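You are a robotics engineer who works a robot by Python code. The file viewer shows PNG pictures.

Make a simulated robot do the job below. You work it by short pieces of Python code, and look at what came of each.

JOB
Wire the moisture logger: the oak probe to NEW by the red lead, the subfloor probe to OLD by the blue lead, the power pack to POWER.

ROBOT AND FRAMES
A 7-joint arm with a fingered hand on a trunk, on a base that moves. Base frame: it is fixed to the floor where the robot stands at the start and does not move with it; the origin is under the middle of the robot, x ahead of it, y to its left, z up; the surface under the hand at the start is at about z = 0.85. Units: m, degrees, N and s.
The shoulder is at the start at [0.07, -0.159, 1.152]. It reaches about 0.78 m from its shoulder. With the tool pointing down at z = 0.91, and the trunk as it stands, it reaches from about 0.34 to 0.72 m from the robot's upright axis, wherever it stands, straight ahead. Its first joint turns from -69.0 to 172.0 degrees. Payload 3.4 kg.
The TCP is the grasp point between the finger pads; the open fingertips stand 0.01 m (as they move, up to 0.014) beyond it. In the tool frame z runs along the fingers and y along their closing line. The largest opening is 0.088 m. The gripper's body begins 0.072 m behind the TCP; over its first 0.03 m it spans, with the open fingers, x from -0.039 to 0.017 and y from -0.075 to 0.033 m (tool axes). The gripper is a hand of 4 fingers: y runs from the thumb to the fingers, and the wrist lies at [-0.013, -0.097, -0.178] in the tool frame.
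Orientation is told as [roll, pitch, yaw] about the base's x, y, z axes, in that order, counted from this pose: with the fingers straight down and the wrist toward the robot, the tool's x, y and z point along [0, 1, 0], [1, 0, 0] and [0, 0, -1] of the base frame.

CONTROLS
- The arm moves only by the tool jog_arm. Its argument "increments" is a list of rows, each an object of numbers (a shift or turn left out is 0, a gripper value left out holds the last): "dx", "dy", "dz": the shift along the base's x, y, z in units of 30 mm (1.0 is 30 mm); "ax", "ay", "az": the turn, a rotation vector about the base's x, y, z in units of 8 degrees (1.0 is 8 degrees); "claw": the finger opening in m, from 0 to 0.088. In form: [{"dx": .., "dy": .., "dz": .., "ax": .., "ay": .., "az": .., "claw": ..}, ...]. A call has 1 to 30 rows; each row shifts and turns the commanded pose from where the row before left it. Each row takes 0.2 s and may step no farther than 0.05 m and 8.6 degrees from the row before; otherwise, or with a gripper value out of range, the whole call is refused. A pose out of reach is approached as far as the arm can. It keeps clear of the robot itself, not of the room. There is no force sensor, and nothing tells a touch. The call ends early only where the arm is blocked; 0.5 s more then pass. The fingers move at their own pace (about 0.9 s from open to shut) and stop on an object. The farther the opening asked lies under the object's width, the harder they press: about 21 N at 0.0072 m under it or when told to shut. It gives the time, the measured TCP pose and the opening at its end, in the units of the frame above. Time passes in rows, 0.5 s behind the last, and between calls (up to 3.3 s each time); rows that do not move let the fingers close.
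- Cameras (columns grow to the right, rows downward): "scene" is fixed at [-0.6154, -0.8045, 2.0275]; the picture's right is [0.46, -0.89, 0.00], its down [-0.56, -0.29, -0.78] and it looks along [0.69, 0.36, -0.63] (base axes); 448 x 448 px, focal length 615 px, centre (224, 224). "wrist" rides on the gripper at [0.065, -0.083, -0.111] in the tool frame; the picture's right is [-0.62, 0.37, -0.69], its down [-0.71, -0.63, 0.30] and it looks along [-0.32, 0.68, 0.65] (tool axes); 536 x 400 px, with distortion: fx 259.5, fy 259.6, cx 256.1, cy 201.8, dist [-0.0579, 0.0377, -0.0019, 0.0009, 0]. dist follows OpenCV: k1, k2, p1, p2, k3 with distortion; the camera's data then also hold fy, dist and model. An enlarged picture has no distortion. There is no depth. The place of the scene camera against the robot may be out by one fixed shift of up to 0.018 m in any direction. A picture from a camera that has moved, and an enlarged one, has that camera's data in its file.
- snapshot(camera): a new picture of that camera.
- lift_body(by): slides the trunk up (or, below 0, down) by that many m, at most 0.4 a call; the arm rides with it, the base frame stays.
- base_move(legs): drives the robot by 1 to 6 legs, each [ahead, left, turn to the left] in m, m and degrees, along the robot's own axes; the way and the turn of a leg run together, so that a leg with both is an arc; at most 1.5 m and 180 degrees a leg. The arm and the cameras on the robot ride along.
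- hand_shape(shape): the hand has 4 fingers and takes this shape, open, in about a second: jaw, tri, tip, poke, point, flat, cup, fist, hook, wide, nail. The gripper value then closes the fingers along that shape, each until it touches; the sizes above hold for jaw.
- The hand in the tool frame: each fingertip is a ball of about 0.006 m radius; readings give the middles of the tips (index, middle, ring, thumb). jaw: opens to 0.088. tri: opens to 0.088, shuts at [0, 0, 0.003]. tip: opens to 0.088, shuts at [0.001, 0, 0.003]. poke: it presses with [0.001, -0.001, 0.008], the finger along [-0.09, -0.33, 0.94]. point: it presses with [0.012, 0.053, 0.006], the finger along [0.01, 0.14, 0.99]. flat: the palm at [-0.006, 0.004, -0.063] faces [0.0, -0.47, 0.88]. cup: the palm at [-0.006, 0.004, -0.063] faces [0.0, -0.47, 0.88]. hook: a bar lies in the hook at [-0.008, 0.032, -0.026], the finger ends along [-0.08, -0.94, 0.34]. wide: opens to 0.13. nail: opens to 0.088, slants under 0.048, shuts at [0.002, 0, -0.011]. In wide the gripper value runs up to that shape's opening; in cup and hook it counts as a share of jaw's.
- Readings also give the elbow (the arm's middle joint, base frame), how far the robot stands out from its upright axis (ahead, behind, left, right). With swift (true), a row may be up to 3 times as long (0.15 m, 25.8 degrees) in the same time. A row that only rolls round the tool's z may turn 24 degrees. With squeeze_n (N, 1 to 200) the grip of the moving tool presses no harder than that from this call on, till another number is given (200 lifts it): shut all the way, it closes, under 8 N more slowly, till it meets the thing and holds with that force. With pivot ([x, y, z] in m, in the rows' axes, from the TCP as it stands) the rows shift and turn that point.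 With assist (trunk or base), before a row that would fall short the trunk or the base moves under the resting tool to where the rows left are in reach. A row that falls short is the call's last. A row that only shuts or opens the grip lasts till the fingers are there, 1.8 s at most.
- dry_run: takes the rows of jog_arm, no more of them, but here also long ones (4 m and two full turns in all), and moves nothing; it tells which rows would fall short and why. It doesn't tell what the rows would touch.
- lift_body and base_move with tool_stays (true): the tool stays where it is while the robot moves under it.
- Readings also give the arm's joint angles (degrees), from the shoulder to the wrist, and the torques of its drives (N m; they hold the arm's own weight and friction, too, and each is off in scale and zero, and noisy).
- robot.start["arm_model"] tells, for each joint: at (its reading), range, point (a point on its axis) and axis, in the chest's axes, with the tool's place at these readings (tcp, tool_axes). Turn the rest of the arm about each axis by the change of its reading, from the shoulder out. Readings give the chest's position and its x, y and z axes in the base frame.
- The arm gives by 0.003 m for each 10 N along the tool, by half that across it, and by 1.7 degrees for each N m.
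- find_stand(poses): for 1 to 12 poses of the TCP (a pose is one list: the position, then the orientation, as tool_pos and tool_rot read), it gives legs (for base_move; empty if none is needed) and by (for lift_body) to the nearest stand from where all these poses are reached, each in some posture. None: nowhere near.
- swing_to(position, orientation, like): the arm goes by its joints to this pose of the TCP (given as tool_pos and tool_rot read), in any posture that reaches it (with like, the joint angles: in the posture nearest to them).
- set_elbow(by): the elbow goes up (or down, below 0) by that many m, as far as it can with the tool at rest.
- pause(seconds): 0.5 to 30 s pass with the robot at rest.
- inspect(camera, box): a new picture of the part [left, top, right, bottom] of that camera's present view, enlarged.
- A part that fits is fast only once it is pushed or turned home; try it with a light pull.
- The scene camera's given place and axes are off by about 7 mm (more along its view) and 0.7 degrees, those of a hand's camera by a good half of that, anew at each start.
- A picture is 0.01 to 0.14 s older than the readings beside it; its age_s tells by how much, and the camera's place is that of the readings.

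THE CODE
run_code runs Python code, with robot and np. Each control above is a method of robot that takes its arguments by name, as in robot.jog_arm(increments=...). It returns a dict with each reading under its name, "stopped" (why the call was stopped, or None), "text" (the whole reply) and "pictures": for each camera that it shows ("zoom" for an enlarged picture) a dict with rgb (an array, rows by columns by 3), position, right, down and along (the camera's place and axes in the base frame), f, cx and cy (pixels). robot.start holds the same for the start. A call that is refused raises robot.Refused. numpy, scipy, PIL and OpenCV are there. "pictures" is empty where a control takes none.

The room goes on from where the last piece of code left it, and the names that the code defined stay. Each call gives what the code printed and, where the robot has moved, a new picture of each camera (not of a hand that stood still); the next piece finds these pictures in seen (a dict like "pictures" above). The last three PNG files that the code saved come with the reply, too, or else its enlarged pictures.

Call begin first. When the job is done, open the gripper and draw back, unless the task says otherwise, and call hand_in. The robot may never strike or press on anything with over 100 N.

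Request:
begin()

```text
The code runs in /workdir/runs/start0.
time: 0.0
tool_pos: [0.5229, -0.1693, 1.1918]
tool_rot: [0.1, 0.0, 0.1]
grip_width: 0.0876
shape: jaw
fingertips: [[0.0051, 0.0492, 0.0014], [-0.0096, 0.0502, 0.0026], [-0.0229, 0.0486, 0.0003], [0.0001, -0.0496, 0.0007]]
joint angles: [169.6, 22.0, 15.2, 98.5, -39.8, -43.2, 25.7]
joint torques: [7.82, -2.97, 2.15, -5.38, -0.11, 0.4, 0.0]
elbow: [0.1426, -0.2591, 1.4075]
trunk travel left (down, up): [-0.775, 0.065]
robot x, y, heading: [-0.0016, 0.0033, 0.0]
stands out: [0.587, 0.225, 0.227, 0.326]
chest position: [0.0014, -0.002, 1.1527]
chest axes: [[1.0, 0.0, -0.0004], [0.0, 1.0, 0.0011], [0.0004, -0.0011, 1.0]]
at 0 s; pictures: scene, wrist
```

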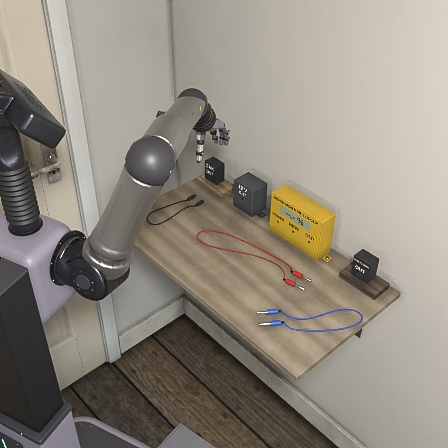

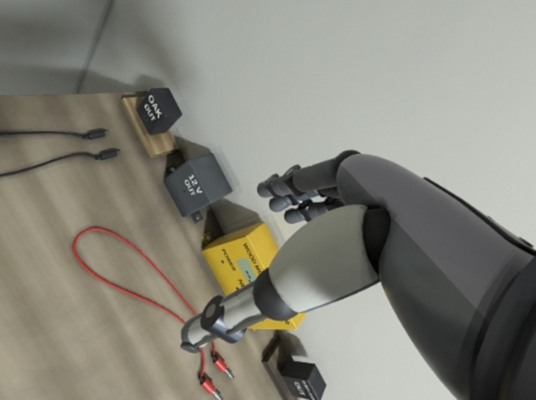

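```python
import numpy as np, cv2
from PIL import Image
print({k:v for k,v in robot.start.items() if k not in ('pictures','text')})
for k,p in robot.start['pictures'].items():
    print(k,{a:b for a,b in p.items() if a!='rgb'})
a=robot.inspect(camera='scene',box=[190,140,290,240])
b=robot.inspect(camera='scene',box=[255,175,345,265])
c=robot.inspect(camera='scene',box=[320,225,410,315])
print(a['text'])
print({x:y for x,y in a['pictures']['zoom'].items() if x!='rgb'},a['pictures']['zoom']['rgb'].shape)
```

```text
{'stopped': None, 'time': 0.0, 'tool_pos': [0.5229, -0.1693, 1.1918], 'tool_rot': [0.1, 0.0, 0.1], 'grip_width': 0.0876, 'shape': 'jaw', 'fingertips': [[0.0051, 0.0492, 0.0014], [-0.0096, 0.0502, 0.0026], [-0.0229, 0.0486, 0.0003], [0.0001, -0.0496, 0.0007]], 'joint angles': [169.6, 22.0, 15.2, 98.5, -39.8, -43.2, 25.7], 'joint torques': [7.82, -2.97, 2.15, -5.38, -0.11, 0.4, 0.0], 'elbow': [0.1426, -0.2591, 1.4075], 'trunk travel left (down, up)': [-0.775, 0.065], 'robot x, y, heading': [-0.0016, 0.0033, 0.0], 'stands out': [0.587, 0.225, 0.227, 0.326], 'chest position': [0.0014, -0.002, 1.1527], 'chest axes': [[1.0, 0.0, -0.0004], [0.0, 1.0, 0.0011], [0.0004, -0.0011, 1.0]], 'arm_model': {'at': [169.6, 22.03, 15.22, 98.49, -39.82, -43.18, 25.68], 'range': [[-66.0, 170.0], [-23.0, 147.0], [-147.0, 147.0], [2.0, 144.0], [-164.0, 164.0], [-115.0, 115.0], [-172.0, 172.0]], 'point': [[0.0696, -0.0909, 0.0004], [0.0696, -0.1575, 0.0005], [0.0836, -0.1889, 0.077], [0.1439, -0.2552, 0.2534], [0.2399, -0.237, 0.2591], [0.425, -0.1782, 0.2172], [0.4582, -0.1783, 0.1732]], 'axis': [[0.0, -1.0, 0.0011], [0.9836, -0.0002, -0.1802], [0.1671, -0.374, 0.9122], [-0.1931, 0.8949, 0.4023], [0.9316, 0.2959, -0.2112], [0.3456, -0.9012, 0.2615], [0.6021, -0.0009, -0.7984]], 'slides':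 [False, False, False, False, False, False, False], 'tcp': [0.522, -0.1658, 0.0394], 'tool_axes': [[0.0005, 1.0, -0.0007], [1.0, -0.0005, 0.0003], [0.0003, -0.0007, -1.0]]}}
scene {'position': array([-0.6154, -0.8045,  2.0275]), 'right': array([ 0.461 , -0.8874,  0.    ]), 'down': array([-0.5598, -0.2908, -0.776 ]), 'along': array([ 0.6886,  0.3577, -0.6308]), 'f': 615.4, 'cx': 224.0, 'cy': 224.0, 'age_s': 0.056}
wrist {'position': array([ 0.4383, -0.1057,  1.3003]), 'right': array([ 0.3677, -0.6214,  0.6919]), 'down': array([-0.6307, -0.7134, -0.3054]), 'along': array([ 0.6833, -0.3241, -0.6542]), 'f': 259.5, 'cx': 256.1, 'cy': 201.8, 'fy': 259.6, 'dist': array([-0.0579,  0.0377, -0.0019,  0.0009,  0.    ]), 'model': 'radial', 'age_s': 0.039}
4.48 times; it has an f, cx and cy of its own
{'position': array([-0.6154, -0.8045,  2.0275]), 'right': array([ 0.461 , -0.8874,  0.    ]), 'down': array([-0.5598, -0.2908, -0.776 ]), 'along': array([ 0.6886,  0.3577, -0.6308]), 'f': 2757.1, 'cx': 152.3, 'cy': 376.3, 'age_s': 0.056} (448, 448, 3)
at 0 s; pictures: 002_zoom.png, 003_zoom.png, 004_zoom.png
```

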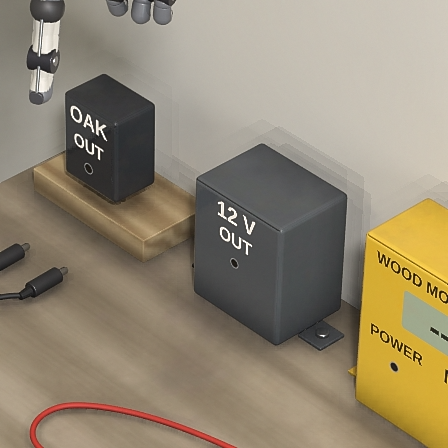

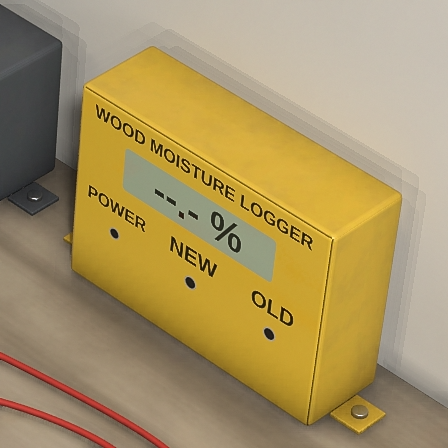

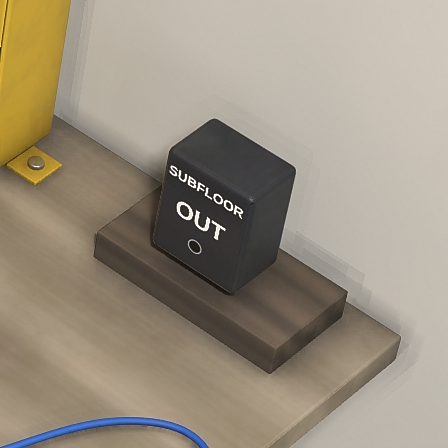

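```python
a=robot.inspect(camera='scene',box=[135,170,215,250])
b=robot.inspect(camera='scene',box=[245,255,325,335])
c=robot.inspect(camera='scene',box=[130,130,410,410])
```

```text
at 0 s; pictures: 005_zoom.png, 006_zoom.png, 007_zoom.png
```

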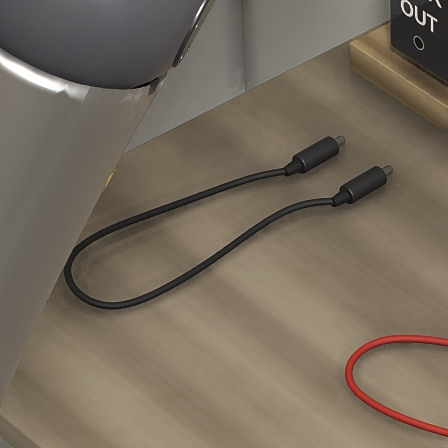

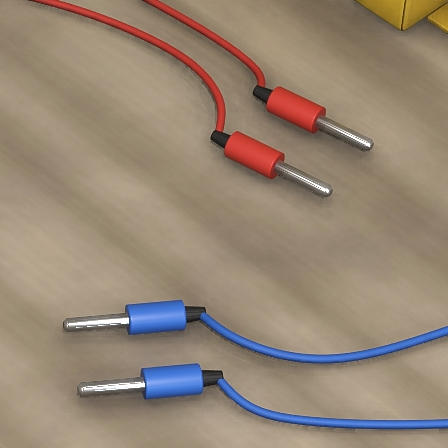

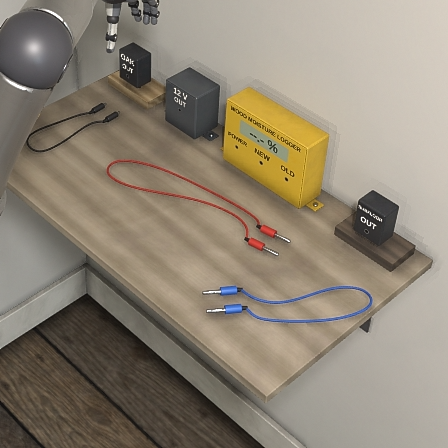

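```python
from scipy.spatial.transform import Rotation as Rot
from scipy.optimize import least_squares
np.set_printoptions(precision=4,suppress=True,linewidth=160)
def ray(p,u,v):
    if 'dist' in p and p.get('dist') is not None:
        K=np.array([[p['f'],0,p['cx']],[0,p.get('fy',p['f']),p['cy']],[0,0,1.]])
        x,y=cv2.undistortPoints(np.array([[[u,v]]],float),K,np.array(p['dist'],float))[0,0]
    else:
        x=(u-p['cx'])/p['f'];y=(v-p['cy'])/p['f']
    d=np.array(p['along'])+x*np.array(p['right'])+y*np.array(p['down'])
    return np.array(p['position']),d/np.linalg.norm(d)
def onplane(p,u,v,val,ax=2):
    o,d=ray(p,u,v); return o+d*(val-o[ax])/d[ax]
def proj(p,X):
    X=np.atleast_2d(X)-np.array(p['position'])
    c=np.stack([X@np.array(p['right']),X@np.array(p['down']),X@np.array(p['along'])],1)
    if 'dist' in p and p.get('dist') is not None:
        K=np.array([[p['f'],0,p['cx']],[0,p.get('fy',p['f']),p['cy']],[0,0,1.]])
        return cv2.projectPoints(c,np.zeros(3),np.zeros(3),K,np.array(p['dist'],float))[0][:,0]
    return np.stack([c[:,0]/c[:,2]*p['f']+p['cx'],c[:,1]/c[:,2]*p['f']+p['cy']],1)
def tri(obs):
    A=np.zeros((3,3));b=np.zeros(3)
    for p,u,v in obs:
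        o,d=ray(p,u,v);M=np.eye(3)-np.outer(d,d);A+=M;b+=M@o
    X=np.linalg.solve(A,b)
    res=[]
    for p,u,v in obs:
        o,d=ray(p,u,v);res.append(np.linalg.norm(np.cross(X-o,d)))
    return X,np.array(res)
Za=a['pictures']['zoom'];Zb=b['pictures']['zoom'];Zc=c['pictures']['zoom']
for n,z,pts in [('blk1',Za,[(343,141),(333,146),(297,164),(285,171)]),('blk2',Za,[(391,170),(381,176),(346,195),(333,202)]),
 ('red1',Zb,[(373,145),(321,121),(271,98),(254,92)]),('red2',Zb,[(331,192),(279,166),(229,145),(212,136)]),
 ('blu1',Zb,[(64,325),(128,320),(185,315),(204,313)]),('blu2',Zb,[(78,390),(144,384),(201,379),(222,377)])]:
    P=np.array([onplane(z,u,v,0.857) for u,v in pts]);print(n,P.round(3).tolist(),np.linalg.norm(np.diff(P,axis=0),axis=1))
for n,(u,v) in dict(c1=(269,396),c2=(432,260),c3=(112,73),lg1=(223,165),lg2=(302,209),lg3=(321,198),pw=(167,125),pw2=(196,142)).items():
    print(n,onplane(Zc,u,v,0.85))
```

```text
blk1 [[0.751, 0.005, 0.857], [0.744, 0.008, 0.857], [0.72, 0.018, 0.857], [0.711, 0.02, 0.857]] [0.0073 0.0261 0.0092]
blk2 [[0.74, -0.032, 0.857], [0.732, -0.03, 0.857], [0.708, -0.021, 0.857], [0.699, -0.018, 0.857]] [0.0079 0.026  0.0095]
red1 [[0.555, -0.464, 0.857], [0.559, -0.435, 0.857], [0.563, -0.407, 0.857], [0.563, -0.398, 0.857]] [0.0288 0.0281 0.0091]
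red2 [[0.516, -0.458, 0.857], [0.521, -0.429, 0.857], [0.523, -0.402, 0.857], [0.525, -0.392, 0.857]] [0.0291 0.027  0.0099]
blu1 [[0.38, -0.381, 0.857], [0.396, -0.406, 0.857], [0.411, -0.428, 0.857], [0.416, -0.435, 0.857]] [0.0296 0.0265 0.0089]
blu2 [[0.347, -0.403, 0.857], [0.364, -0.428, 0.857], [0.379, -0.45, 0.857], [0.384, -0.457, 0.857]] [0.03   0.026  0.0096]
c1 [ 0.2481 -0.5498  0.85  ]
c2 [ 0.6293 -0.687   0.85  ]
c3 [0.8614 0.0534 0.85  ]
lg1 [ 0.6941 -0.2766  0.85  ]
lg2 [ 0.6478 -0.4501  0.85  ]
lg3 [ 0.6909 -0.4699  0.85  ]
pw [ 0.7549 -0.1293  0.85  ]
pw2 [ 0.7329 -0.2026  0.85  ]
at 0 s; pictures: none, as the robot has not moved
```

```python
R0=np.array([[0,1,0],[1,0,0],[0,0,-1.]]).T
def rpy2R(rpy): return Rot.from_euler('xyz',rpy,degrees=True).as_matrix()@R0
def R2rpy(R): return Rot.from_matrix(R@R0.T).as_euler('xyz',degrees=True)
S={'r':robot.start}
def upd(r):
    if 'tool_pos' in r: S['r']=r
    return r
def pose(r=None):
    r=r or S['r']; return np.array(r['tool_pos']),rpy2R(r['tool_rot'])
def rows_to(P,R,p0,R0_,step=0.03,astep=7.0,claw=None):
    d=np.array(P)-p0; rv=Rot.from_matrix(R@R0_.T).as_rotvec(degrees=True)
    n=int(max(1,np.ceil(np.linalg.norm(d)/step),np.ceil(np.linalg.norm(rv)/astep)))
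    row=dict(dx=d[0]/n/0.03,dy=d[1]/n/0.03,dz=d[2]/n/0.03,ax=rv[0]/n/8,ay=rv[1]/n/8,az=rv[2]/n/8)
    row={k:float(v) for k,v in row.items()}
    if claw is not None: row['claw']=float(claw)
    return [dict(row) for _ in range(n)]
def show(r=None):
    r=r or S['r']
    print('t',r['time'],'pos',r['tool_pos'],'rot',r['tool_rot'],'grip',r['grip_width'],'q',r['joint angles'],'elbow',r['elbow'],'stopped',r['stopped'])
def goto(P,R=None,step=0.03,astep=7.0,claw=None,verbose=True,**kw):
    p0,Rn=pose()
    if R is None: R=Rn
    rows=rows_to(P,R,p0,Rn,step,astep,claw)
    for i in range(0,len(rows),30):
        r=upd(robot.jog_arm(increments=rows[i:i+30],**kw))
        if r['stopped']: print('STOP',r['stopped']);break
    if verbose: show(r)
    return r
def dry(P,R=None):
    p0,Rn=pose()
    if R is None: R=Rn
    r=robot.dry_run(increments=rows_to(P,R,p0,Rn,0.045,8.0)[:30]); return r['text']
def save(img,name):
    Image.fromarray(np.asarray(img).astype(np.uint8)).save(name)
print(dry([0.45,-0.35,1.05],rpy2R([0,0,-18])))
print(dry([0.45,-0.35,1.05],rpy2R([0,0,-108])))
print(dry([0.45,-0.35,1.05],rpy2R([0,0,72])))
```

```text
every row is in reach
fingertips at the last pose, as now bent (base frame): [[0.497, -0.358, 1.048], [0.494, -0.372, 1.047], [0.49, -0.385, 1.05], [0.402, -0.332, 1.049]]
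every row is in reach
fingertips at the last pose, as now bent (base frame): [[0.439, -0.396, 1.048], [0.426, -0.392, 1.047], [0.412, -0.388, 1.05], [0.465, -0.3, 1.049]]
every row is in reach
fingertips at the last pose, as now bent (base frame): [[0.46, -0.3, 1.047], [0.474, -0.303, 1.046], [0.487, -0.308, 1.049], [0.434, -0.396, 1.048]]
at 0 s; pictures: scene, wrist
```

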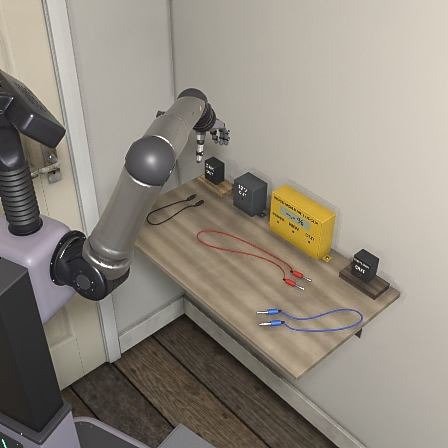

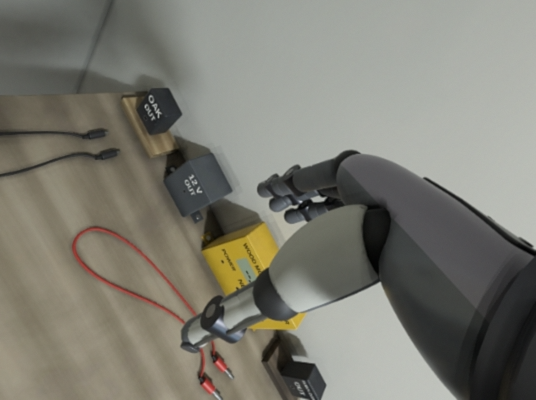

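```python
r=goto([0.47,-0.55,1.03],rpy2R([0,0,-18]))
def zoom_at(cam,X,half,pic=None):
    if pic is None: pic=robot.snapshot(camera=cam)['pictures'][cam]
    u,v=proj(pic,X)[0]
    H,W=pic['rgb'].shape[:2]
    hx=half*(W/H); hy=half
    u=min(max(u,hx),W-hx); v=min(max(v,hy),H-hy)
    return robot.inspect(camera=cam,box=[int(round(u-hx)),int(round(v-hy)),int(round(u+hx)),int(round(v+hy))])['pictures']['zoom']
z=zoom_at('scene',pose()[0]+[0,0,0.07],70)
```

```text
t 4.1 pos [0.4698, -0.5479, 1.0296] rot [0.0, -0.2, -18.2] grip 0.0878 q [160.2, 89.8, 30.4, 78.0, -96.3, -63.5, 6.7] elbow [0.0959, -0.4379, 1.1582] stopped None
at 4 s; pictures: scene, wrist, 014_zoom.png
```

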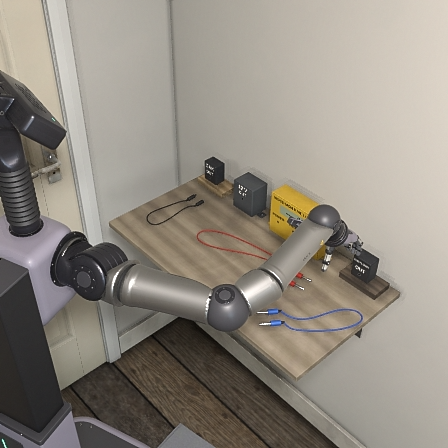

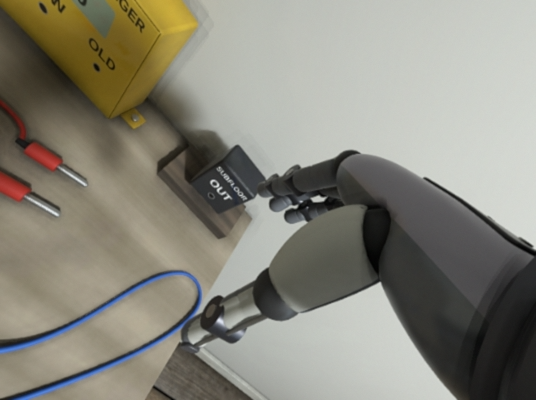

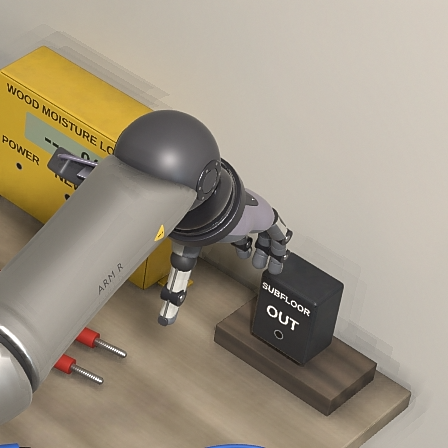

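```python
VIEWS=[]
def wz(u,v,half=34):
    W,H=536,400
    hx=half*W/H;hy=half
    u=min(max(u,hx),W-hx); v=min(max(v,hy),H-hy)
    z=robot.inspect(camera='wrist',box=[int(round(u-hx)),int(round(v-hy)),int(round(u+hx)),int(round(v+hy))])['pictures']['zoom']
    z['tool']=pose(); return z
z1=wz(211,196); z2=wz(97,68)
print({x:y for x,y in z1.items() if x!='rgb'},z1['rgb'].shape)
print({x:y for x,y in seen['wrist'].items() if x!='rgb'})
ims=[]
for sh in ['tri','tip','jaw']:
    r=upd(robot.hand_shape(shape=sh)); print(sh,'open',r['fingertips'])
    r=upd(robot.jog_arm(increments=[{'claw':0.015}])); print(sh,r['grip_width'],r['fingertips'])
    ims.append(robot.snapshot(camera='wrist')['pictures']['wrist']['rgb'])
save(np.hstack(ims),'shapes.png'); save(np.hstack([z1['rgb'],z2['rgb']]),'z.png')
```

```text
{'position': array([ 0.4099, -0.4611,  1.1398]), 'right': array([ 0.1539, -0.7035,  0.6939]), 'down': array([-0.82  , -0.4827, -0.3075]), 'along': array([ 0.5512, -0.5217, -0.6512]), 'f': 1497.8, 'cx': 530.5, 'cy': 231.0, 'age_s': 0.025, 'tool': (array([ 0.4698, -0.5479,  1.0296]), array([[ 0.3123,  0.95  ,  0.0033],
       [ 0.95  , -0.3123, -0.0011],
       [ 0.    ,  0.0035, -1.    ]]))} (396, 536, 3)
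{'position': array([ 0.4099, -0.4611,  1.1398]), 'right': array([ 0.1539, -0.7035,  0.6939]), 'down': array([-0.82  , -0.4827, -0.3075]), 'along': array([ 0.5512, -0.5217, -0.6512]), 'f': 259.5, 'cx': 256.1, 'cy': 201.8, 'fy': 259.6, 'dist': array([-0.0579,  0.0377, -0.0019,  0.0009,  0.    ]), 'model': 'radial', 'age_s': 0.025}
tri open [[0.0062, 0.0496, 0.0016], [-0.0075, 0.0507, 0.0035], [-0.0211, -0.0056, -0.0417], [0.0001, -0.0496, 0.0007]]
tri 0.0165 [[0.0075, 0.0137, 0.0027], [-0.007, 0.0143, 0.0031], [-0.0211, -0.0058, -0.0465], [-0.0004, -0.0142, 0.0022]]
tip open [[0.0007, 0.0484, 0.0018], [-0.0075, -0.0031, -0.0363], [-0.0211, -0.0058, -0.0465], [-0.0005, -0.0494, 0.0017]]
tip 0.0136 [[0.0, 0.0122, 0.0026], [-0.007, -0.0031, -0.04], [-0.021, -0.006, -0.0469], [-0.0002, -0.0128, 0.0015]]
jaw open [[0.0056, 0.0489, 0.0022], [-0.0091, 0.0442, 0.0038], [-0.0232, 0.0421, 0.0026], [0.001, -0.0491, 0.0024]]
jaw 0.0128 [[0.0056, 0.0121, 0.0036], [-0.0101, 0.0136, 0.003], [-0.023, 0.0137, 0.0], [0.0013, -0.0118, 0.0019]]
at 13 s; pictures: scene, wrist, shapes.png, z.png
```

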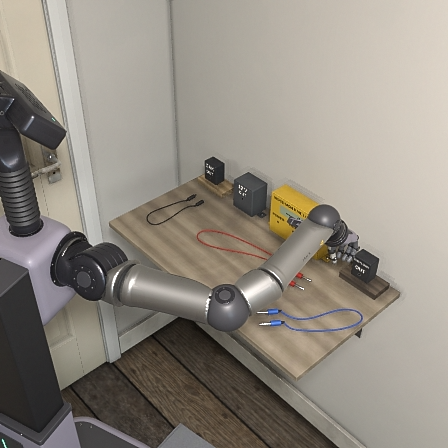

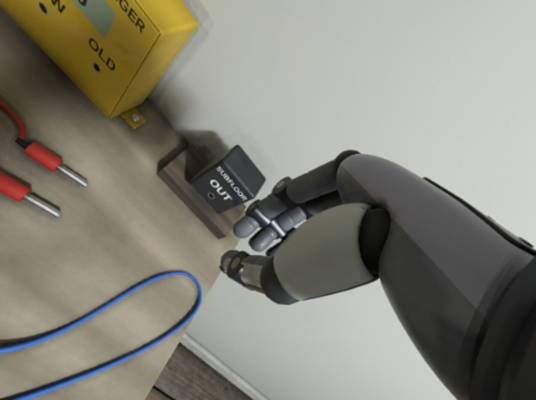

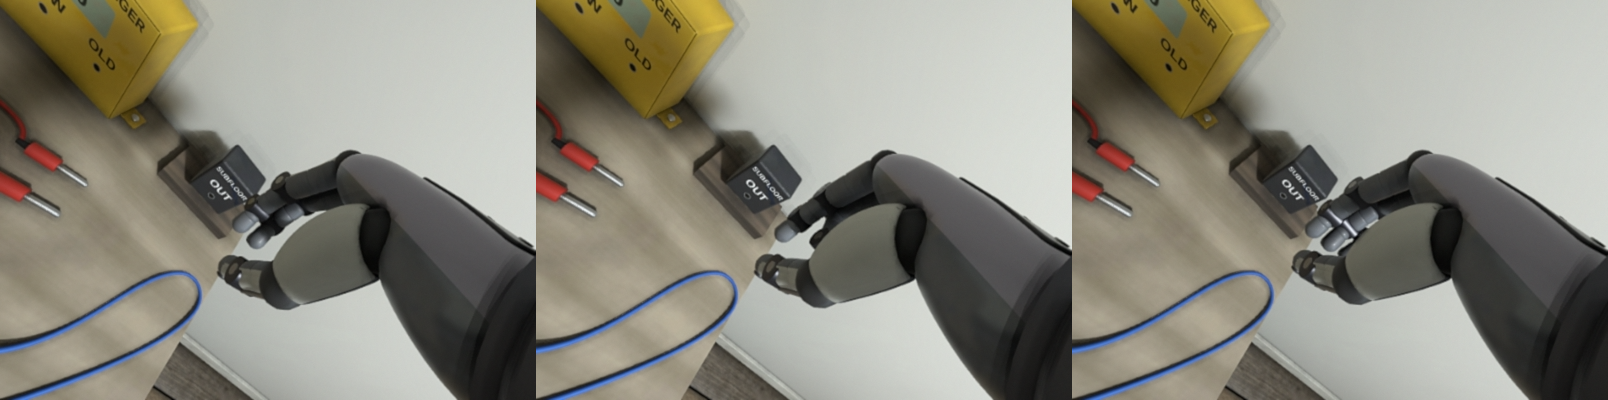

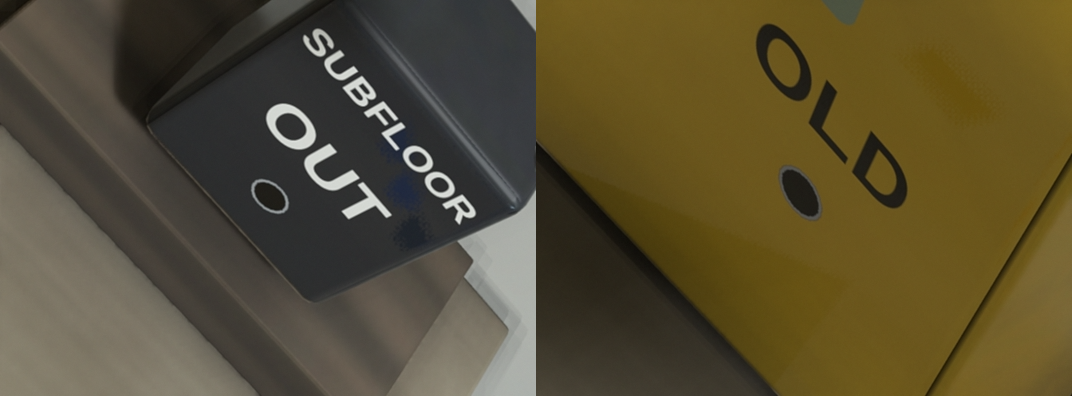

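```python
sc=robot.start['pictures']['scene']; w0=robot.start['pictures']['wrist']
def scpx(box,u,v): 
    s=(box[2]-box[0])/448; return box[0]+u*s, box[1]+v*s
pp={'oak':scpx([190,140,290,240],89,169),'v12':scpx([190,140,290,240],234,263),'power':scpx([255,175,345,265],114.5,233),'new':scpx([255,175,345,265],190,283),'old':scpx([255,175,345,265],269,334),'sub':scpx([320,225,410,315],194.5,246.5)}
print(tri([(sc,*pp['sub']),(z1,270,196)]),tri([(sc,*pp['old']),(z2,800-536,193)]))
print(tri([(sc,*pp['new']),(seen['wrist'],43,9)]))
print(tri([(sc,*pp['power']),(w0,222,262)]))
print(tri([(sc,*pp['v12']),(w0,181,193)]))
for k in pp: print(k,onplane(sc,*pp[k],0.90),onplane(sc,*pp[k],0.885))
```

```text
(array([ 0.5771, -0.58  ,  0.9098]), array([0.0033, 0.0033])) (array([ 0.608 , -0.4248,  0.9371]), array([0.0037, 0.0037]))
(array([ 0.5468, -0.4033,  1.0101]), array([0.0025, 0.0025]))
(array([ 0.6766, -0.3044,  0.9109]), array([0.0056, 0.0056]))
(array([ 0.7205, -0.165 ,  0.9146]), array([0.0088, 0.0088]))
oak [ 0.8029 -0.0168  0.9   ] [ 0.8218 -0.0063  0.885 ]
v12 [ 0.75   -0.1581  0.9   ] [ 0.7682 -0.1495  0.885 ]
power [ 0.697  -0.3003  0.9   ] [ 0.7145 -0.2936  0.885 ]
new [ 0.675  -0.3571  0.9   ] [ 0.6922 -0.3511  0.885 ]
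old [ 0.6539 -0.4138  0.9   ] [ 0.6708 -0.4086  0.885 ]
sub [ 0.5922 -0.5788  0.9   ] [ 0.6082 -0.5758  0.885 ]
at 13 s; pictures: none, as the robot has not moved
```

```python
TH=-18.0
def frame(th):
    a=np.radians(th); return np.array([np.cos(a),np.sin(a),0]),np.array([-np.sin(a),np.cos(a),0])
N,T=frame(TH); UP=np.array([0,0,1.])
def W(n,t,z): return N*n+T*t+UP*z
def ntz(X): X=np.array(X); return np.array([X@N,X@T,X@UP]).T
SOCK={k:onplane(sc,*pp[k],0.905) for k in pp}
for k in SOCK: print(k,ntz(SOCK[k]))
def survey(names,D=None,half=34):
    D=D or SOCK
    pic=robot.snapshot(camera='wrist')['pictures']['wrist']; out={}
    for k in names:
        if (D[k]-pic['position'])@pic['along']<0.03: continue
        u,v=proj(pic,D[k])[0]
        if 8<u<528 and 8<v<392: out[k]=wz(u,v,half)
    VIEWS.append(dict(pose=pose(),pic=pic,z=out)); return out
def mosaic(ims,cols=3,name='m.png',scale=1):
    ims=[np.asarray(i) for i in ims]
    h=max(i.shape[0] for i in ims);w=max(i.shape[1] for i in ims)
    rows=(len(ims)+cols-1)//cols
    M=np.zeros((rows*h,cols*w,3),np.uint8)
    for j,i in enumerate(ims): M[(j//cols)*h:(j//cols)*h+i.shape[0],(j%cols)*w:(j%cols)*w+i.shape[1]]=i
    if scale!=1: M=cv2.resize(M,None,fx=scale,fy=scale,interpolation=cv2.INTER_AREA)
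    save(M,name)
o=survey(['sub','old','new'])
goto(W(0.60,-0.28,1.0),rpy2R([0,0,-18]))
o=survey(SOCK)
mosaic([z['rgb'] for z in o.values()]); print(list(o))
```

```text
oak [0.7639 0.2269 0.905 ]
v12 [0.7573 0.0768 0.905 ]
power [ 0.7509 -0.0741  0.905 ]
new [ 0.7475 -0.1347  0.905 ]
old [ 0.745  -0.1948  0.905 ]
sub [ 0.7373 -0.37    0.905 ]
t 14.2 pos [0.484, -0.4498, 0.9997] rot [-0.2, -0.1, -17.8] grip 0.015 q [157.5, 91.6, 28.8, 98.2, -107.7, -63.1, 28.4] elbow [0.0924, -0.4394, 1.1481] stopped None
['power', 'new', 'old', 'sub']
at 14 s; pictures: scene, wrist, m.png
```

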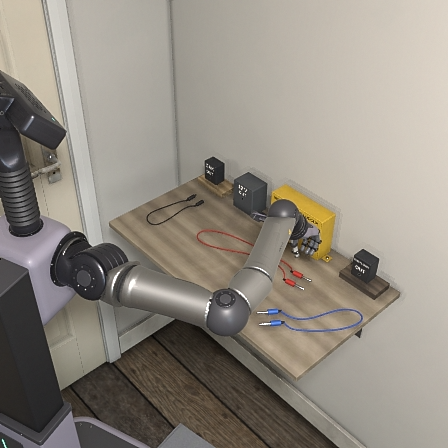

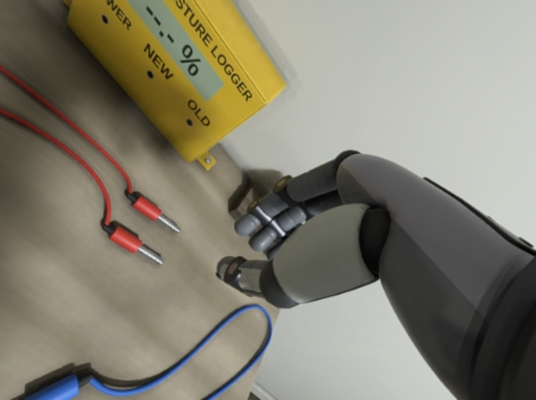

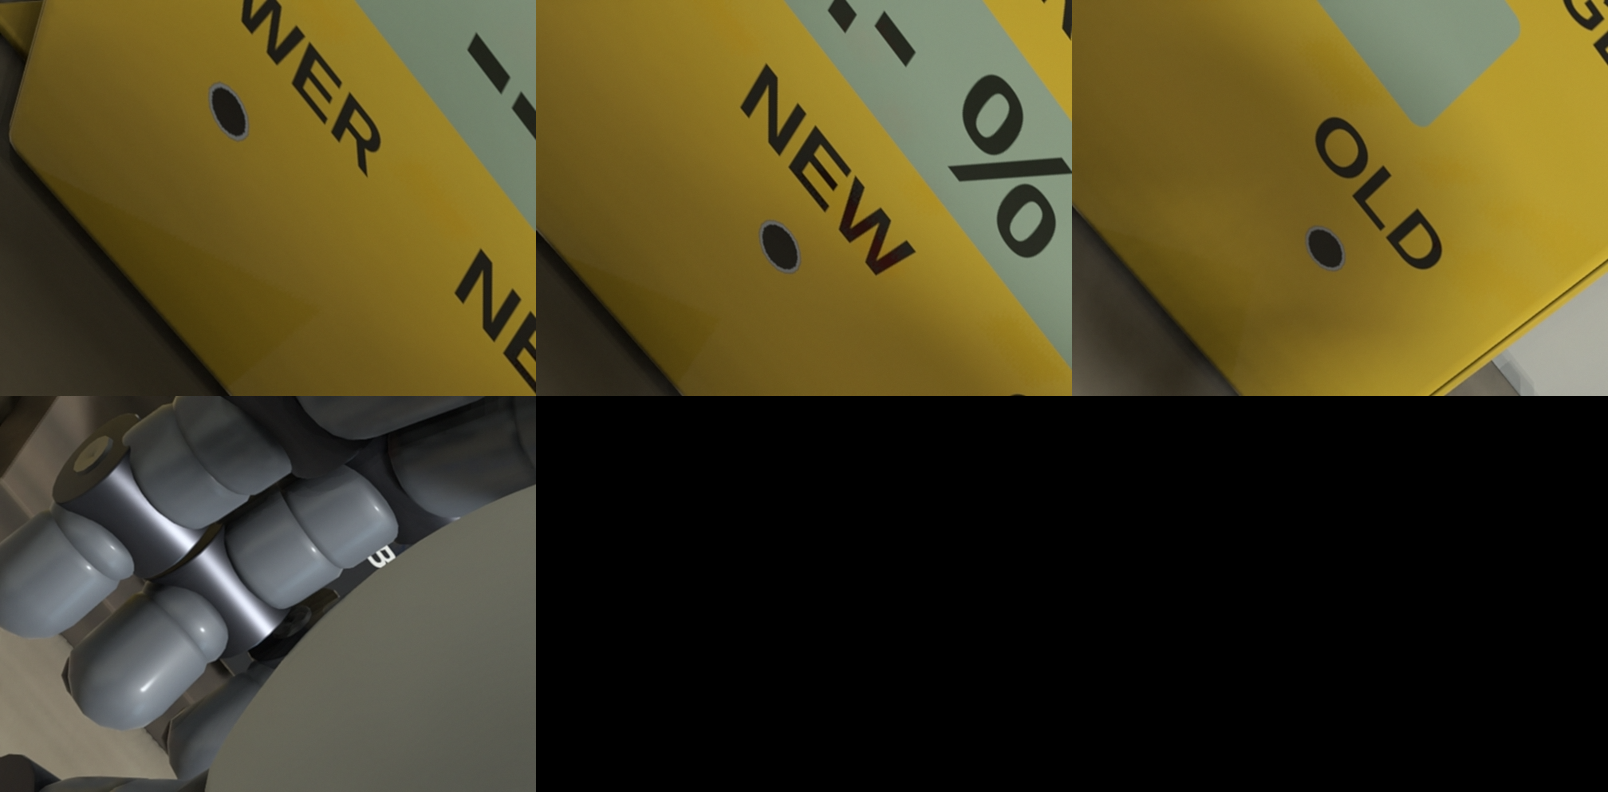

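```python
from scipy.ndimage import map_coordinates, gaussian_filter
from scipy.signal import fftconvolve
def rect(z,C,e1,e2,h1=0.02,h2=0.02,res=0.0001):
    a=np.arange(-h1,h1+1e-9,res);b=np.arange(-h2,h2+1e-9,res)
    A,B=np.meshgrid(a,b)
    X=C+A[...,None]*e1+B[...,None]*e2
    uv=proj(z,X.reshape(-1,3)).reshape(A.shape+(2,)).astype(np.float32)
    return cv2.remap(z['rgb'],uv[...,0]-PIXOFF,uv[...,1]-PIXOFF,cv2.INTER_LINEAR),X
PIXOFF=0.0
def ring(z,C,h=0.02,n=None,t=None):
    t=T if t is None else t
    im,X=rect(z,C,-t,-UP,h,h,0.0001)
    g=np.log(im.astype(float).mean(2)+15); g=gaussian_filter(g,1.2)
    gy,gx=np.gradient(g); m=np.hypot(gx,gy)+0.01; gx/=m; gy/=m
    yy,xx=np.mgrid[-50:51,-50:51];rr=np.hypot(xx,yy)+1e-9
    best=(-1,)
    for r0 in np.arange(24,40,1.0):
        k=np.exp(-(rr-r0)**2/2/1.0**2);k/=k.sum()
        s=-(fftconvolve(gx,k*xx/rr,'same')+fftconvolve(gy,k*yy/rr,'same'))
        i,j=np.unravel_index(s.argmax(),s.shape)
        if s[i,j]>best[0]: best=(s[i,j],i,j,r0,s)
    sc_,i,j,r0,s=best
    i=min(max(i,1),s.shape[0]-2);j=min(max(j,1),s.shape[1]-2)
    di=0.5*(s[i-1,j]-s[i+1,j])/(s[i-1,j]-2*s[i,j]+s[i+1,j]);dj=0.5*(s[i,j-1]-s[i,j+1])/(s[i,j-1]-2*s[i,j]+s[i,j+1])
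    P=X[i,j]-t*dj*0.0001-UP*di*0.0001
    cv2.circle(im,(int(j),int(i)),int(r0)+14,(255,0,0),1)
    return P,sc_,r0,im
goto(W(0.60,-0.15,1.0),rpy2R([0,0,-18])); survey(SOCK)
goto(W(0.60,-0.02,1.0),rpy2R([0,0,-18])); survey(SOCK)
goto(W(0.62,0.10,1.0),rpy2R([0,0,-18])); survey(SOCK)
ims=[]
for i,V in enumerate(VIEWS):
    for k,z in V['z'].items():
        P,s,r0,im=ring(z,SOCK[k]); z['uv']=proj(z,P)[0]; z['score']=s
        print(i,k,ntz(P),round(s,2),r0); cv2.putText(im,f'{i} {k} {s:.2f}',(5,25),0,0.8,(255,255,255),2); ims.append(im)
mosaic(ims,6,scale=0.6)
```

```text
t 15.9 pos [0.5255, -0.33, 0.9978] rot [0.1, 0.3, -17.9] grip 0.015 q [143.4, 68.3, 30.9, 105.7, -106.1, -54.3, 57.3] elbow [0.1605, -0.4148, 1.2298] stopped None
t 17.6 pos [0.5625, -0.2049, 1.0] rot [0.0, -0.4, -18.5] grip 0.015 q [132.5, 45.0, 39.4, 103.9, -104.5, -54.2, 79.2] elbow [0.2382, -0.3447, 1.2744] stopped None
t 19.7 pos [0.6225, -0.0951, 0.9993] rot [-0.1, 0.2, -17.8] grip 0.015 q [121.1, 23.4, 48.5, 84.0, -95.8, -56.1, 80.2] elbow [0.3083, -0.2507, 1.269] stopped None
0 sub [ 0.7373 -0.3765  0.8937] 0.94 37.0
0 old [ 0.745  -0.1933  0.8907] 0.92 38.0
1 power [ 0.7509 -0.0715  0.8907] 0.94 33.0
1 new [ 0.7475 -0.1354  0.8921] 0.93 38.0
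1 old [ 0.745  -0.1985  0.8929] 0.93 38.0
1 sub [ 0.7373 -0.3862  0.8912] 0.64 26.0
2 power [ 0.7509 -0.0782  0.8909] 0.94 33.0
2 new [ 0.7475 -0.1411  0.8922] 0.95 38.0
2 old [ 0.745  -0.1928  0.8922] 0.42 25.0
2 sub [ 0.7373 -0.3826  0.9137] 0.44 37.0
3 v12 [0.7573 0.0735 0.8916] 0.95 33.0
3 power [ 0.7509 -0.0712  0.8884] 0.45 25.0
3 new [ 0.7475 -0.1254  0.9101] 0.63 28.0
3 old [ 0.745  -0.2008  0.9083] 0.08 26.0
3 sub [ 0.7373 -0.3728  0.9173] 0.92 34.0
4 oak [0.7639 0.2347 0.9089] 0.83 35.0
4 v12 [0.7573 0.0754 0.911 ] 0.88 35.0
4 power [ 0.7509 -0.0761  0.9161] 0.08 24.0
4 new [ 0.7475 -0.1531  0.8943] 0.59 36.0
4 old [ 0.745 -0.214  0.895] 0.51 33.0
4 sub [ 0.7373 -0.3779  0.9176] 0.9 34.0
at 20 s; pictures: scene, wrist, m.png
```

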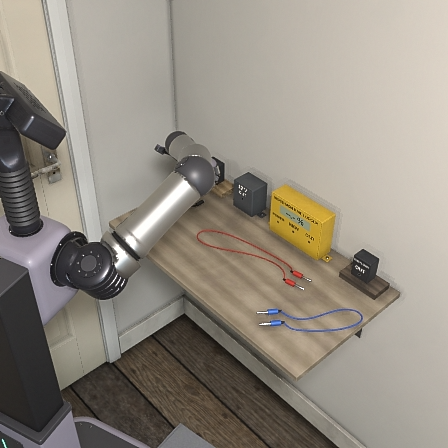

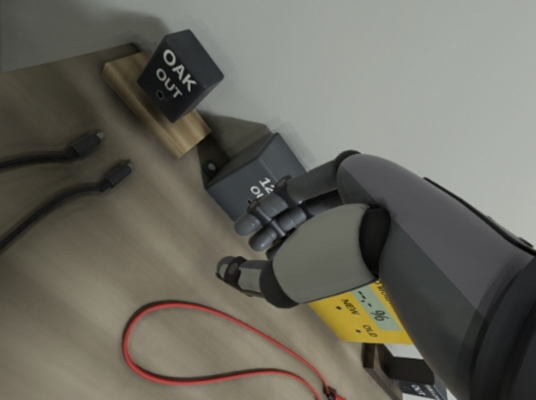

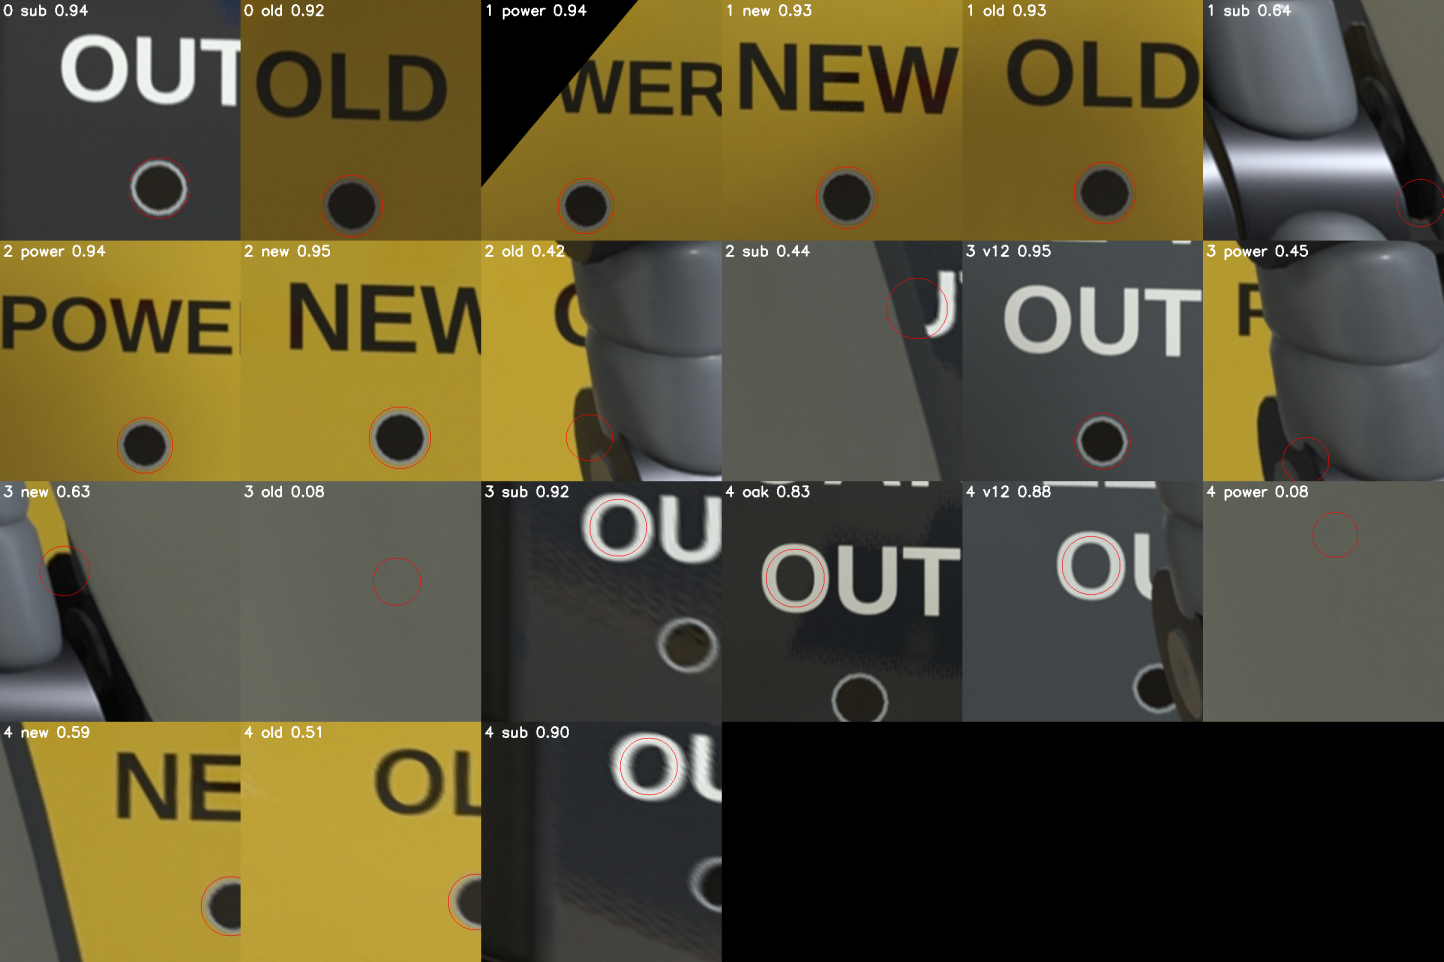

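```python
for k,(n_,t_) in dict(oak=(0.752,0.224),v12=(0.744,0.073),power=(0.737,-0.075),new=(0.734,-0.136),old=(0.731,-0.196),sub=(0.724,-0.374)).items():
    SOCK[k]=W(n_,t_,0.901)
def detect_all(first=0,h=0.013,showit=True):
    ims=[]
    for i,V in enumerate(VIEWS):
        if i<first: continue
        for k,z in V['z'].items():
            P,s,r0,im=ring(z,SOCK[k],h); z['uv']=proj(z,P)[0]; z['score']=s
            if s>0.8:
                print(i,k,ntz(P),round(s,2),r0); cv2.putText(im,f'{i} {k} {s:.2f}',(5,25),0,0.8,(255,255,255),2); ims.append(im)
    if showit and ims: mosaic(ims,8,scale=0.6)
goto(W(0.62,0.10,1.0),rpy2R([0,0,-45])); survey(SOCK)
goto(W(0.58,0.08,0.96),rpy2R([0,-20,-25])); survey(SOCK)
goto(W(0.60,-0.05,0.98),rpy2R([0,0,-60])); survey(SOCK)
goto(W(0.58,-0.08,0.96),rpy2R([0,-20,10])); survey(SOCK)
detect_all()
```

```text
t 21.1 pos [0.6179, -0.0964, 1.0031] rot [0.0, 0.1, -45.1] grip 0.015 q [119.7, 14.5, 47.3, 75.7, -90.1, -71.6, 101.4] elbow [0.3178, -0.2067, 1.2712] stopped None
t 22.7 pos [0.5781, -0.1043, 0.959] rot [0.0, -19.8, -24.6] grip 0.015 q [125.3, 17.9, 35.4, 107.6, -128.2, -64.2, 128.1] elbow [0.3049, -0.2285, 1.2875] stopped None
t 24.4 pos [0.5547, -0.2319, 0.9803] rot [0.1, 0.0, -60.2] grip 0.015 q [129.9, 32.2, 34.2, 96.2, -94.6, -71.0, 114.9] elbow [0.2737, -0.2958, 1.2911] stopped None
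t 27.9 pos [0.5282, -0.2554, 0.9604] rot [0.0, -20.4, 9.8] grip 0.015 q [148.5, 70.3, 12.1, 118.7, -151.4, -22.9, 79.4] elbow [0.1432, -0.4188, 1.2201] stopped None
0 sub [ 0.724  -0.3723  0.9097] 0.95 35.0
0 old [ 0.731  -0.2011  0.9071] 0.92 36.0
1 power [ 0.737  -0.0799  0.9035] 0.94 31.0
1 new [ 0.734  -0.14    0.9048] 0.93 36.0
1 old [ 0.731  -0.1995  0.906 ] 0.93 36.0
2 power [ 0.737  -0.0787  0.9039] 0.94 31.0
2 new [ 0.734  -0.138   0.9049] 0.95 35.0
3 v12 [0.744  0.072  0.9036] 0.95 31.0
4 oak [0.752  0.2209 0.9001] 0.94 37.0
4 new [ 0.734  -0.1331  0.9082] 0.92 35.0
4 old [ 0.731  -0.1893  0.9096] 0.92 35.0
5 oak [0.752  0.2223 0.8996] 0.94 37.0
5 v12 [0.744  0.0736 0.9042] 0.95 31.0
6 oak [0.752  0.2219 0.9001] 0.95 36.0
6 v12 [0.744  0.0712 0.9021] 0.95 31.0
7 power [ 0.737  -0.0744  0.9081] 0.95 31.0
7 new [ 0.734  -0.1311  0.9097] 0.94 35.0
8 oak [0.752  0.2236 0.8995] 0.93 36.0
8 v12 [0.744  0.0689 0.9009] 0.95 31.0
8 old [ 0.731  -0.2009  0.9028] 0.95 36.0
at 28 s; pictures: scene, wrist, m.png
```

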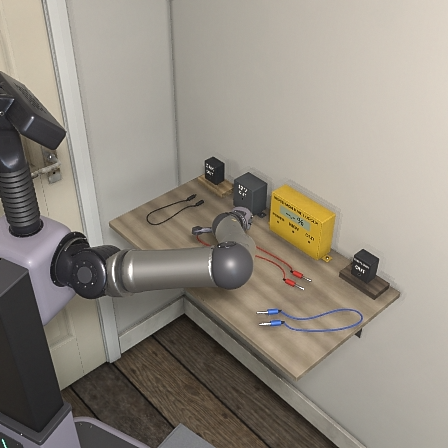

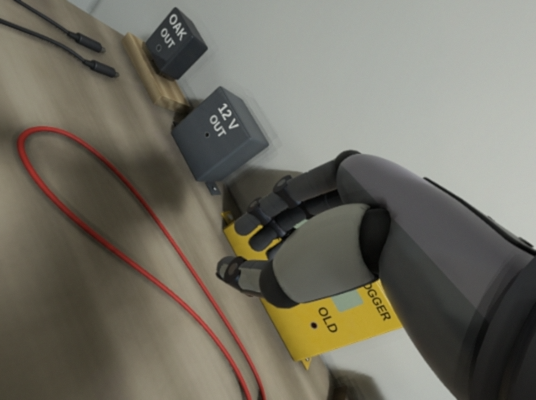

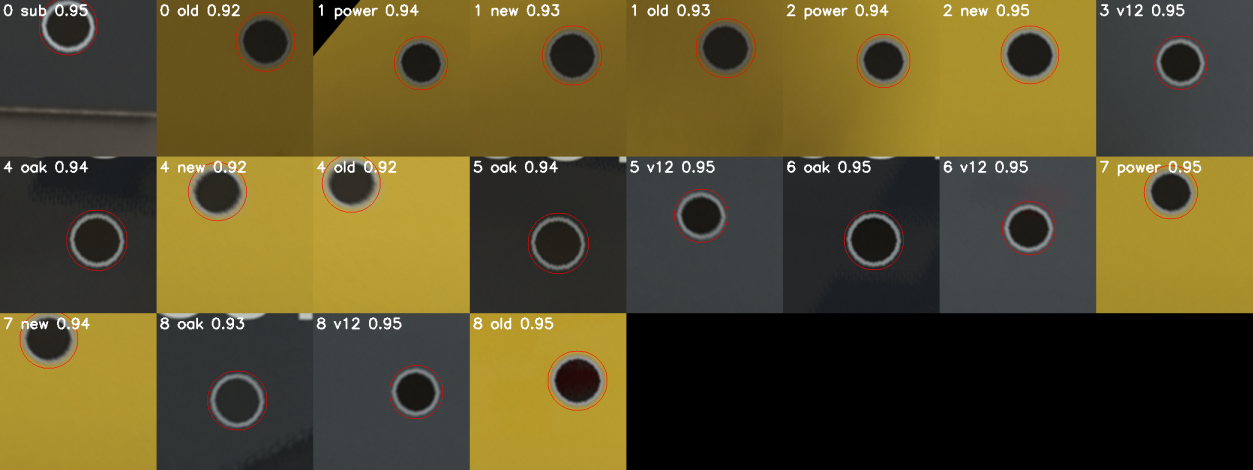

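```python
SOCK['sub']=W(0.731,-0.374,0.901)
goto(W(0.60,-0.22,0.97),rpy2R([0,0,-60])); survey(SOCK)
goto(W(0.60,-0.34,0.97),rpy2R([0,0,-60])); survey(SOCK)
goto(W(0.60,-0.42,0.96),rpy2R([0,-20,-20])); survey(SOCK)
goto(W(0.64,-0.45,0.98),rpy2R([0,0,20])); survey(SOCK)
goto(W(0.62,-0.28,0.98),rpy2R([0,0,20])); survey(SOCK)
detect_all(0,0.014,False)
def corr(p,he,dv=None):
    q=dict(p); Rc=np.stack([p['right'],p['down'],p['along']],1)
    U,_,Vt=np.linalg.svd(Rc);Rc=U@Vt
    Rn=Rc@Rot.from_rotvec(he[3:6]).as_matrix(); pos=np.array(p['position'])+Rc@he[:3]
    if dv is not None:
        Rn=Rot.from_rotvec(dv[3:6]).as_matrix()@Rn; pos=pos+dv[:3]
    q['position']=pos;q['right'],q['down'],q['along']=Rn.T
    return q
keys=list(SOCK)
def bundle(sp=0.0005,sa=0.1):
    obs=[(i,k,z) for i,V in enumerate(VIEWS) for k,z in V['z'].items() if z.get('score',0)>0.88]
    nv=len(VIEWS)
    def f(x):
        he=x[:6];P=x[6:24].reshape(6,3);dv=x[24:].reshape(nv,6);r=[]
        for i,k,z in obs:
            r+=list((proj(corr(z,he,dv[i]),P[keys.index(k)])[0]-z['uv'])/0.7)
        r+=list(he[:3]/0.004)+list(he[3:]/np.radians(0.5))+list((dv[:,:3]/sp).ravel())+list((dv[:,3:]/np.radians(sa)).ravel())
        return np.array(r)
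    x0=np.r_[np.zeros(6),np.array([SOCK[k] for k in keys]).ravel(),np.zeros(6*nv)]
    s=least_squares(f,x0,x_scale=0.001)
    C=np.linalg.inv(s.jac.T@s.jac);sd=np.sqrt(np.diag(C))
    print('cost',2*s.cost,'dof',2*len(obs)-18)
    print('he',s.x[:3]*1000,np.degrees(s.x[3:6]),'sd',sd[:3]*1000,np.degrees(sd[3:6]))
    for j,k in enumerate(keys): print(k,ntz(s.x[6+3*j:9+3*j]),sd[6+3*j:9+3*j]*1000)
    dv=s.x[24:].reshape(nv,6);print(np.c_[dv[:,:3]*1000,np.degrees(dv[:,3:])].round(2))
    return s.x[:6],{k:s.x[6+3*j:9+3*j] for j,k in enumerate(keys)}
HE,SK=bundle()
```

```text
t 30.6 pos [0.5042, -0.3933, 0.9709] rot [0.2, 0.2, -59.5] grip 0.015 q [144.0, 58.7, 19.1, 101.9, -108.4, -65.8, 98.8] elbow [0.1834, -0.3928, 1.2601] stopped None
t 32.2 pos [0.4645, -0.51, 0.9683] rot [-0.1, -0.1, -59.9] grip 0.015 q [163.0, 75.2, 3.8, 94.3, -114.2, -63.9, 78.7] elbow [0.1177, -0.4297, 1.2142] stopped None
t 34.2 pos [0.4398, -0.5868, 0.9616] rot [-0.3, -19.9, -20.2] grip 0.015 q [145.8, 115.3, 47.9, 89.2, -112.3, -43.1, 0.9] elbow [0.0302, -0.422, 1.0598] stopped None
t 36.3 pos [0.4647, -0.6198, 0.9754] rot [-0.6, -2.9, 13.6] grip 0.015 q [100.4, 63.0, 32.4, 12.4, -3.1, -72.3, -76.7] elbow [0.2132, -0.4007, 1.1548] stopped None
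t 38.2 pos [0.5005, -0.4564, 0.9787] rot [0.1, -0.3, 19.8] grip 0.015 q [150.6, 75.2, 15.2, 77.0, -50.7, -47.4, -39.8] elbow [0.1326, -0.4269, 1.2087] stopped None
0 sub [ 0.731  -0.3745  0.9012] 0.95 36.0
0 old [ 0.731  -0.2011  0.9071] 0.92 36.0
1 power [ 0.737  -0.0799  0.9035] 0.94 31.0
1 new [ 0.734  -0.14    0.9048] 0.93 36.0
1 old [ 0.731  -0.1995  0.906 ] 0.93 36.0
2 power [ 0.737  -0.0787  0.9039] 0.94 31.0
2 new [ 0.734  -0.138   0.9049] 0.95 35.0
3 v12 [0.744  0.072  0.9036] 0.95 31.0
3 sub [ 0.731  -0.3723  0.9037] 0.92 35.0
4 oak [0.752  0.2209 0.9001] 0.94 37.0
4 new [ 0.734  -0.1331  0.9082] 0.92 35.0
4 old [ 0.731  -0.1893  0.9096] 0.92 35.0
4 sub [ 0.731  -0.3728  0.9045] 0.91 34.0
5 oak [0.752  0.2223 0.8996] 0.94 37.0
5 v12 [0.744  0.0736 0.9042] 0.95 31.0
6 oak [0.752  0.2219 0.9001] 0.95 36.0
6 v12 [0.744  0.0712 0.9021] 0.95 31.0
6 sub [ 0.731  -0.3723  0.9026] 0.93 34.0
7 power [ 0.737  -0.0744  0.9081] 0.95 31.0
7 new [ 0.734  -0.1311  0.9097] 0.94 35.0
7 old [ 0.731  -0.1867  0.9113] 0.93 34.0
8 oak [0.752  0.2236 0.8995] 0.93 36.0
8 v12 [0.744  0.0689 0.9009] 0.95 31.0
8 old [ 0.731  -0.2009  0.9028] 0.95 36.0
9 new [ 0.734  -0.1393  0.9097] 0.94 35.0
9 old [ 0.731  -0.1962  0.9112] 0.94 35.0
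9 sub [ 0.731  -0.3707  0.9056] 0.92 35.0
10 sub [ 0.731  -0.3716  0.9045] 0.95 36.0
11 sub [ 0.731  -0.375   0.9009] 0.95 36.0
12 old [ 0.731  -0.2016  0.9041] 0.94 35.0
12 sub [ 0.731  -0.3743  0.8996] 0.93 37.0
13 power [ 0.737  -0.0789  0.9024] 0.95 31.0
13 new [ 0.734  -0.1402  0.9035] 0.94 36.0
13 old [ 0.731  -0.2008  0.9047] 0.93 36.0
13 sub [ 0.731  -0.377   0.9005] 0.95 37.0
cost 31.60574429567232 dof 52
he [2.2193 2.4894 3.5026] [-0.0917 -0.0042  0.1225] sd [1.2434 0.812  0.907 ] [0.1113 0.1005 0.0747]
oak [0.7497 0.2161 0.9015] [0.9267 0.6493 1.6543]
v12 [0.7457 0.0663 0.901 ] [0.6253 0.6575 1.5322]
power [ 0.7405 -0.0834  0.9009] [0.5102 0.684  1.4154]
new [ 0.7386 -0.1435  0.9009] [0.479  0.6318 1.4243]
old [ 0.7368 -0.2036  0.9009] [0.4925 0.5817 1.4573]
sub [ 0.7317 -0.379   0.9004] [0.6126 0.5303 1.5808]
[[-0.01 -0.07 -0.05 -0.01  0.01 -0.01]
 [ 0.01  0.07  0.14  0.01 -0.03  0.02]
 [-0.   -0.07  0.22 -0.04 -0.02  0.01]
 [-0.11 -0.73 -0.58  0.01  0.07 -0.05]
 [-0.24  0.45 -0.15  0.1   0.05  0.02]
 [ 0.04 -0.54  0.38 -0.13 -0.04 -0.04]
 [ 0.04  0.32  0.12  0.   -0.02 -0.07]
 [ 0.1  -0.3   0.13 -0.03 -0.03  0.  ]
 [ 0.05  0.59  0.21 -0.01 -0.02  0.16]
 [ 0.03  0.88  0.15  0.04  0.    0.06]
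 [-0.1  -0.3   0.24 -0.07 -0.   -0.03]
 [ 0.07  0.25 -0.07  0.03  0.    0.04]
 [-0.11 -0.32 -0.14 -0.06  0.04 -0.03]
 [ 0.24 -0.24 -0.6  -0.01  0.06 -0.08]]
at 38 s; pictures: scene, wrist, 108_zoom.png, 109_zoom.png, 110_zoom.png
```

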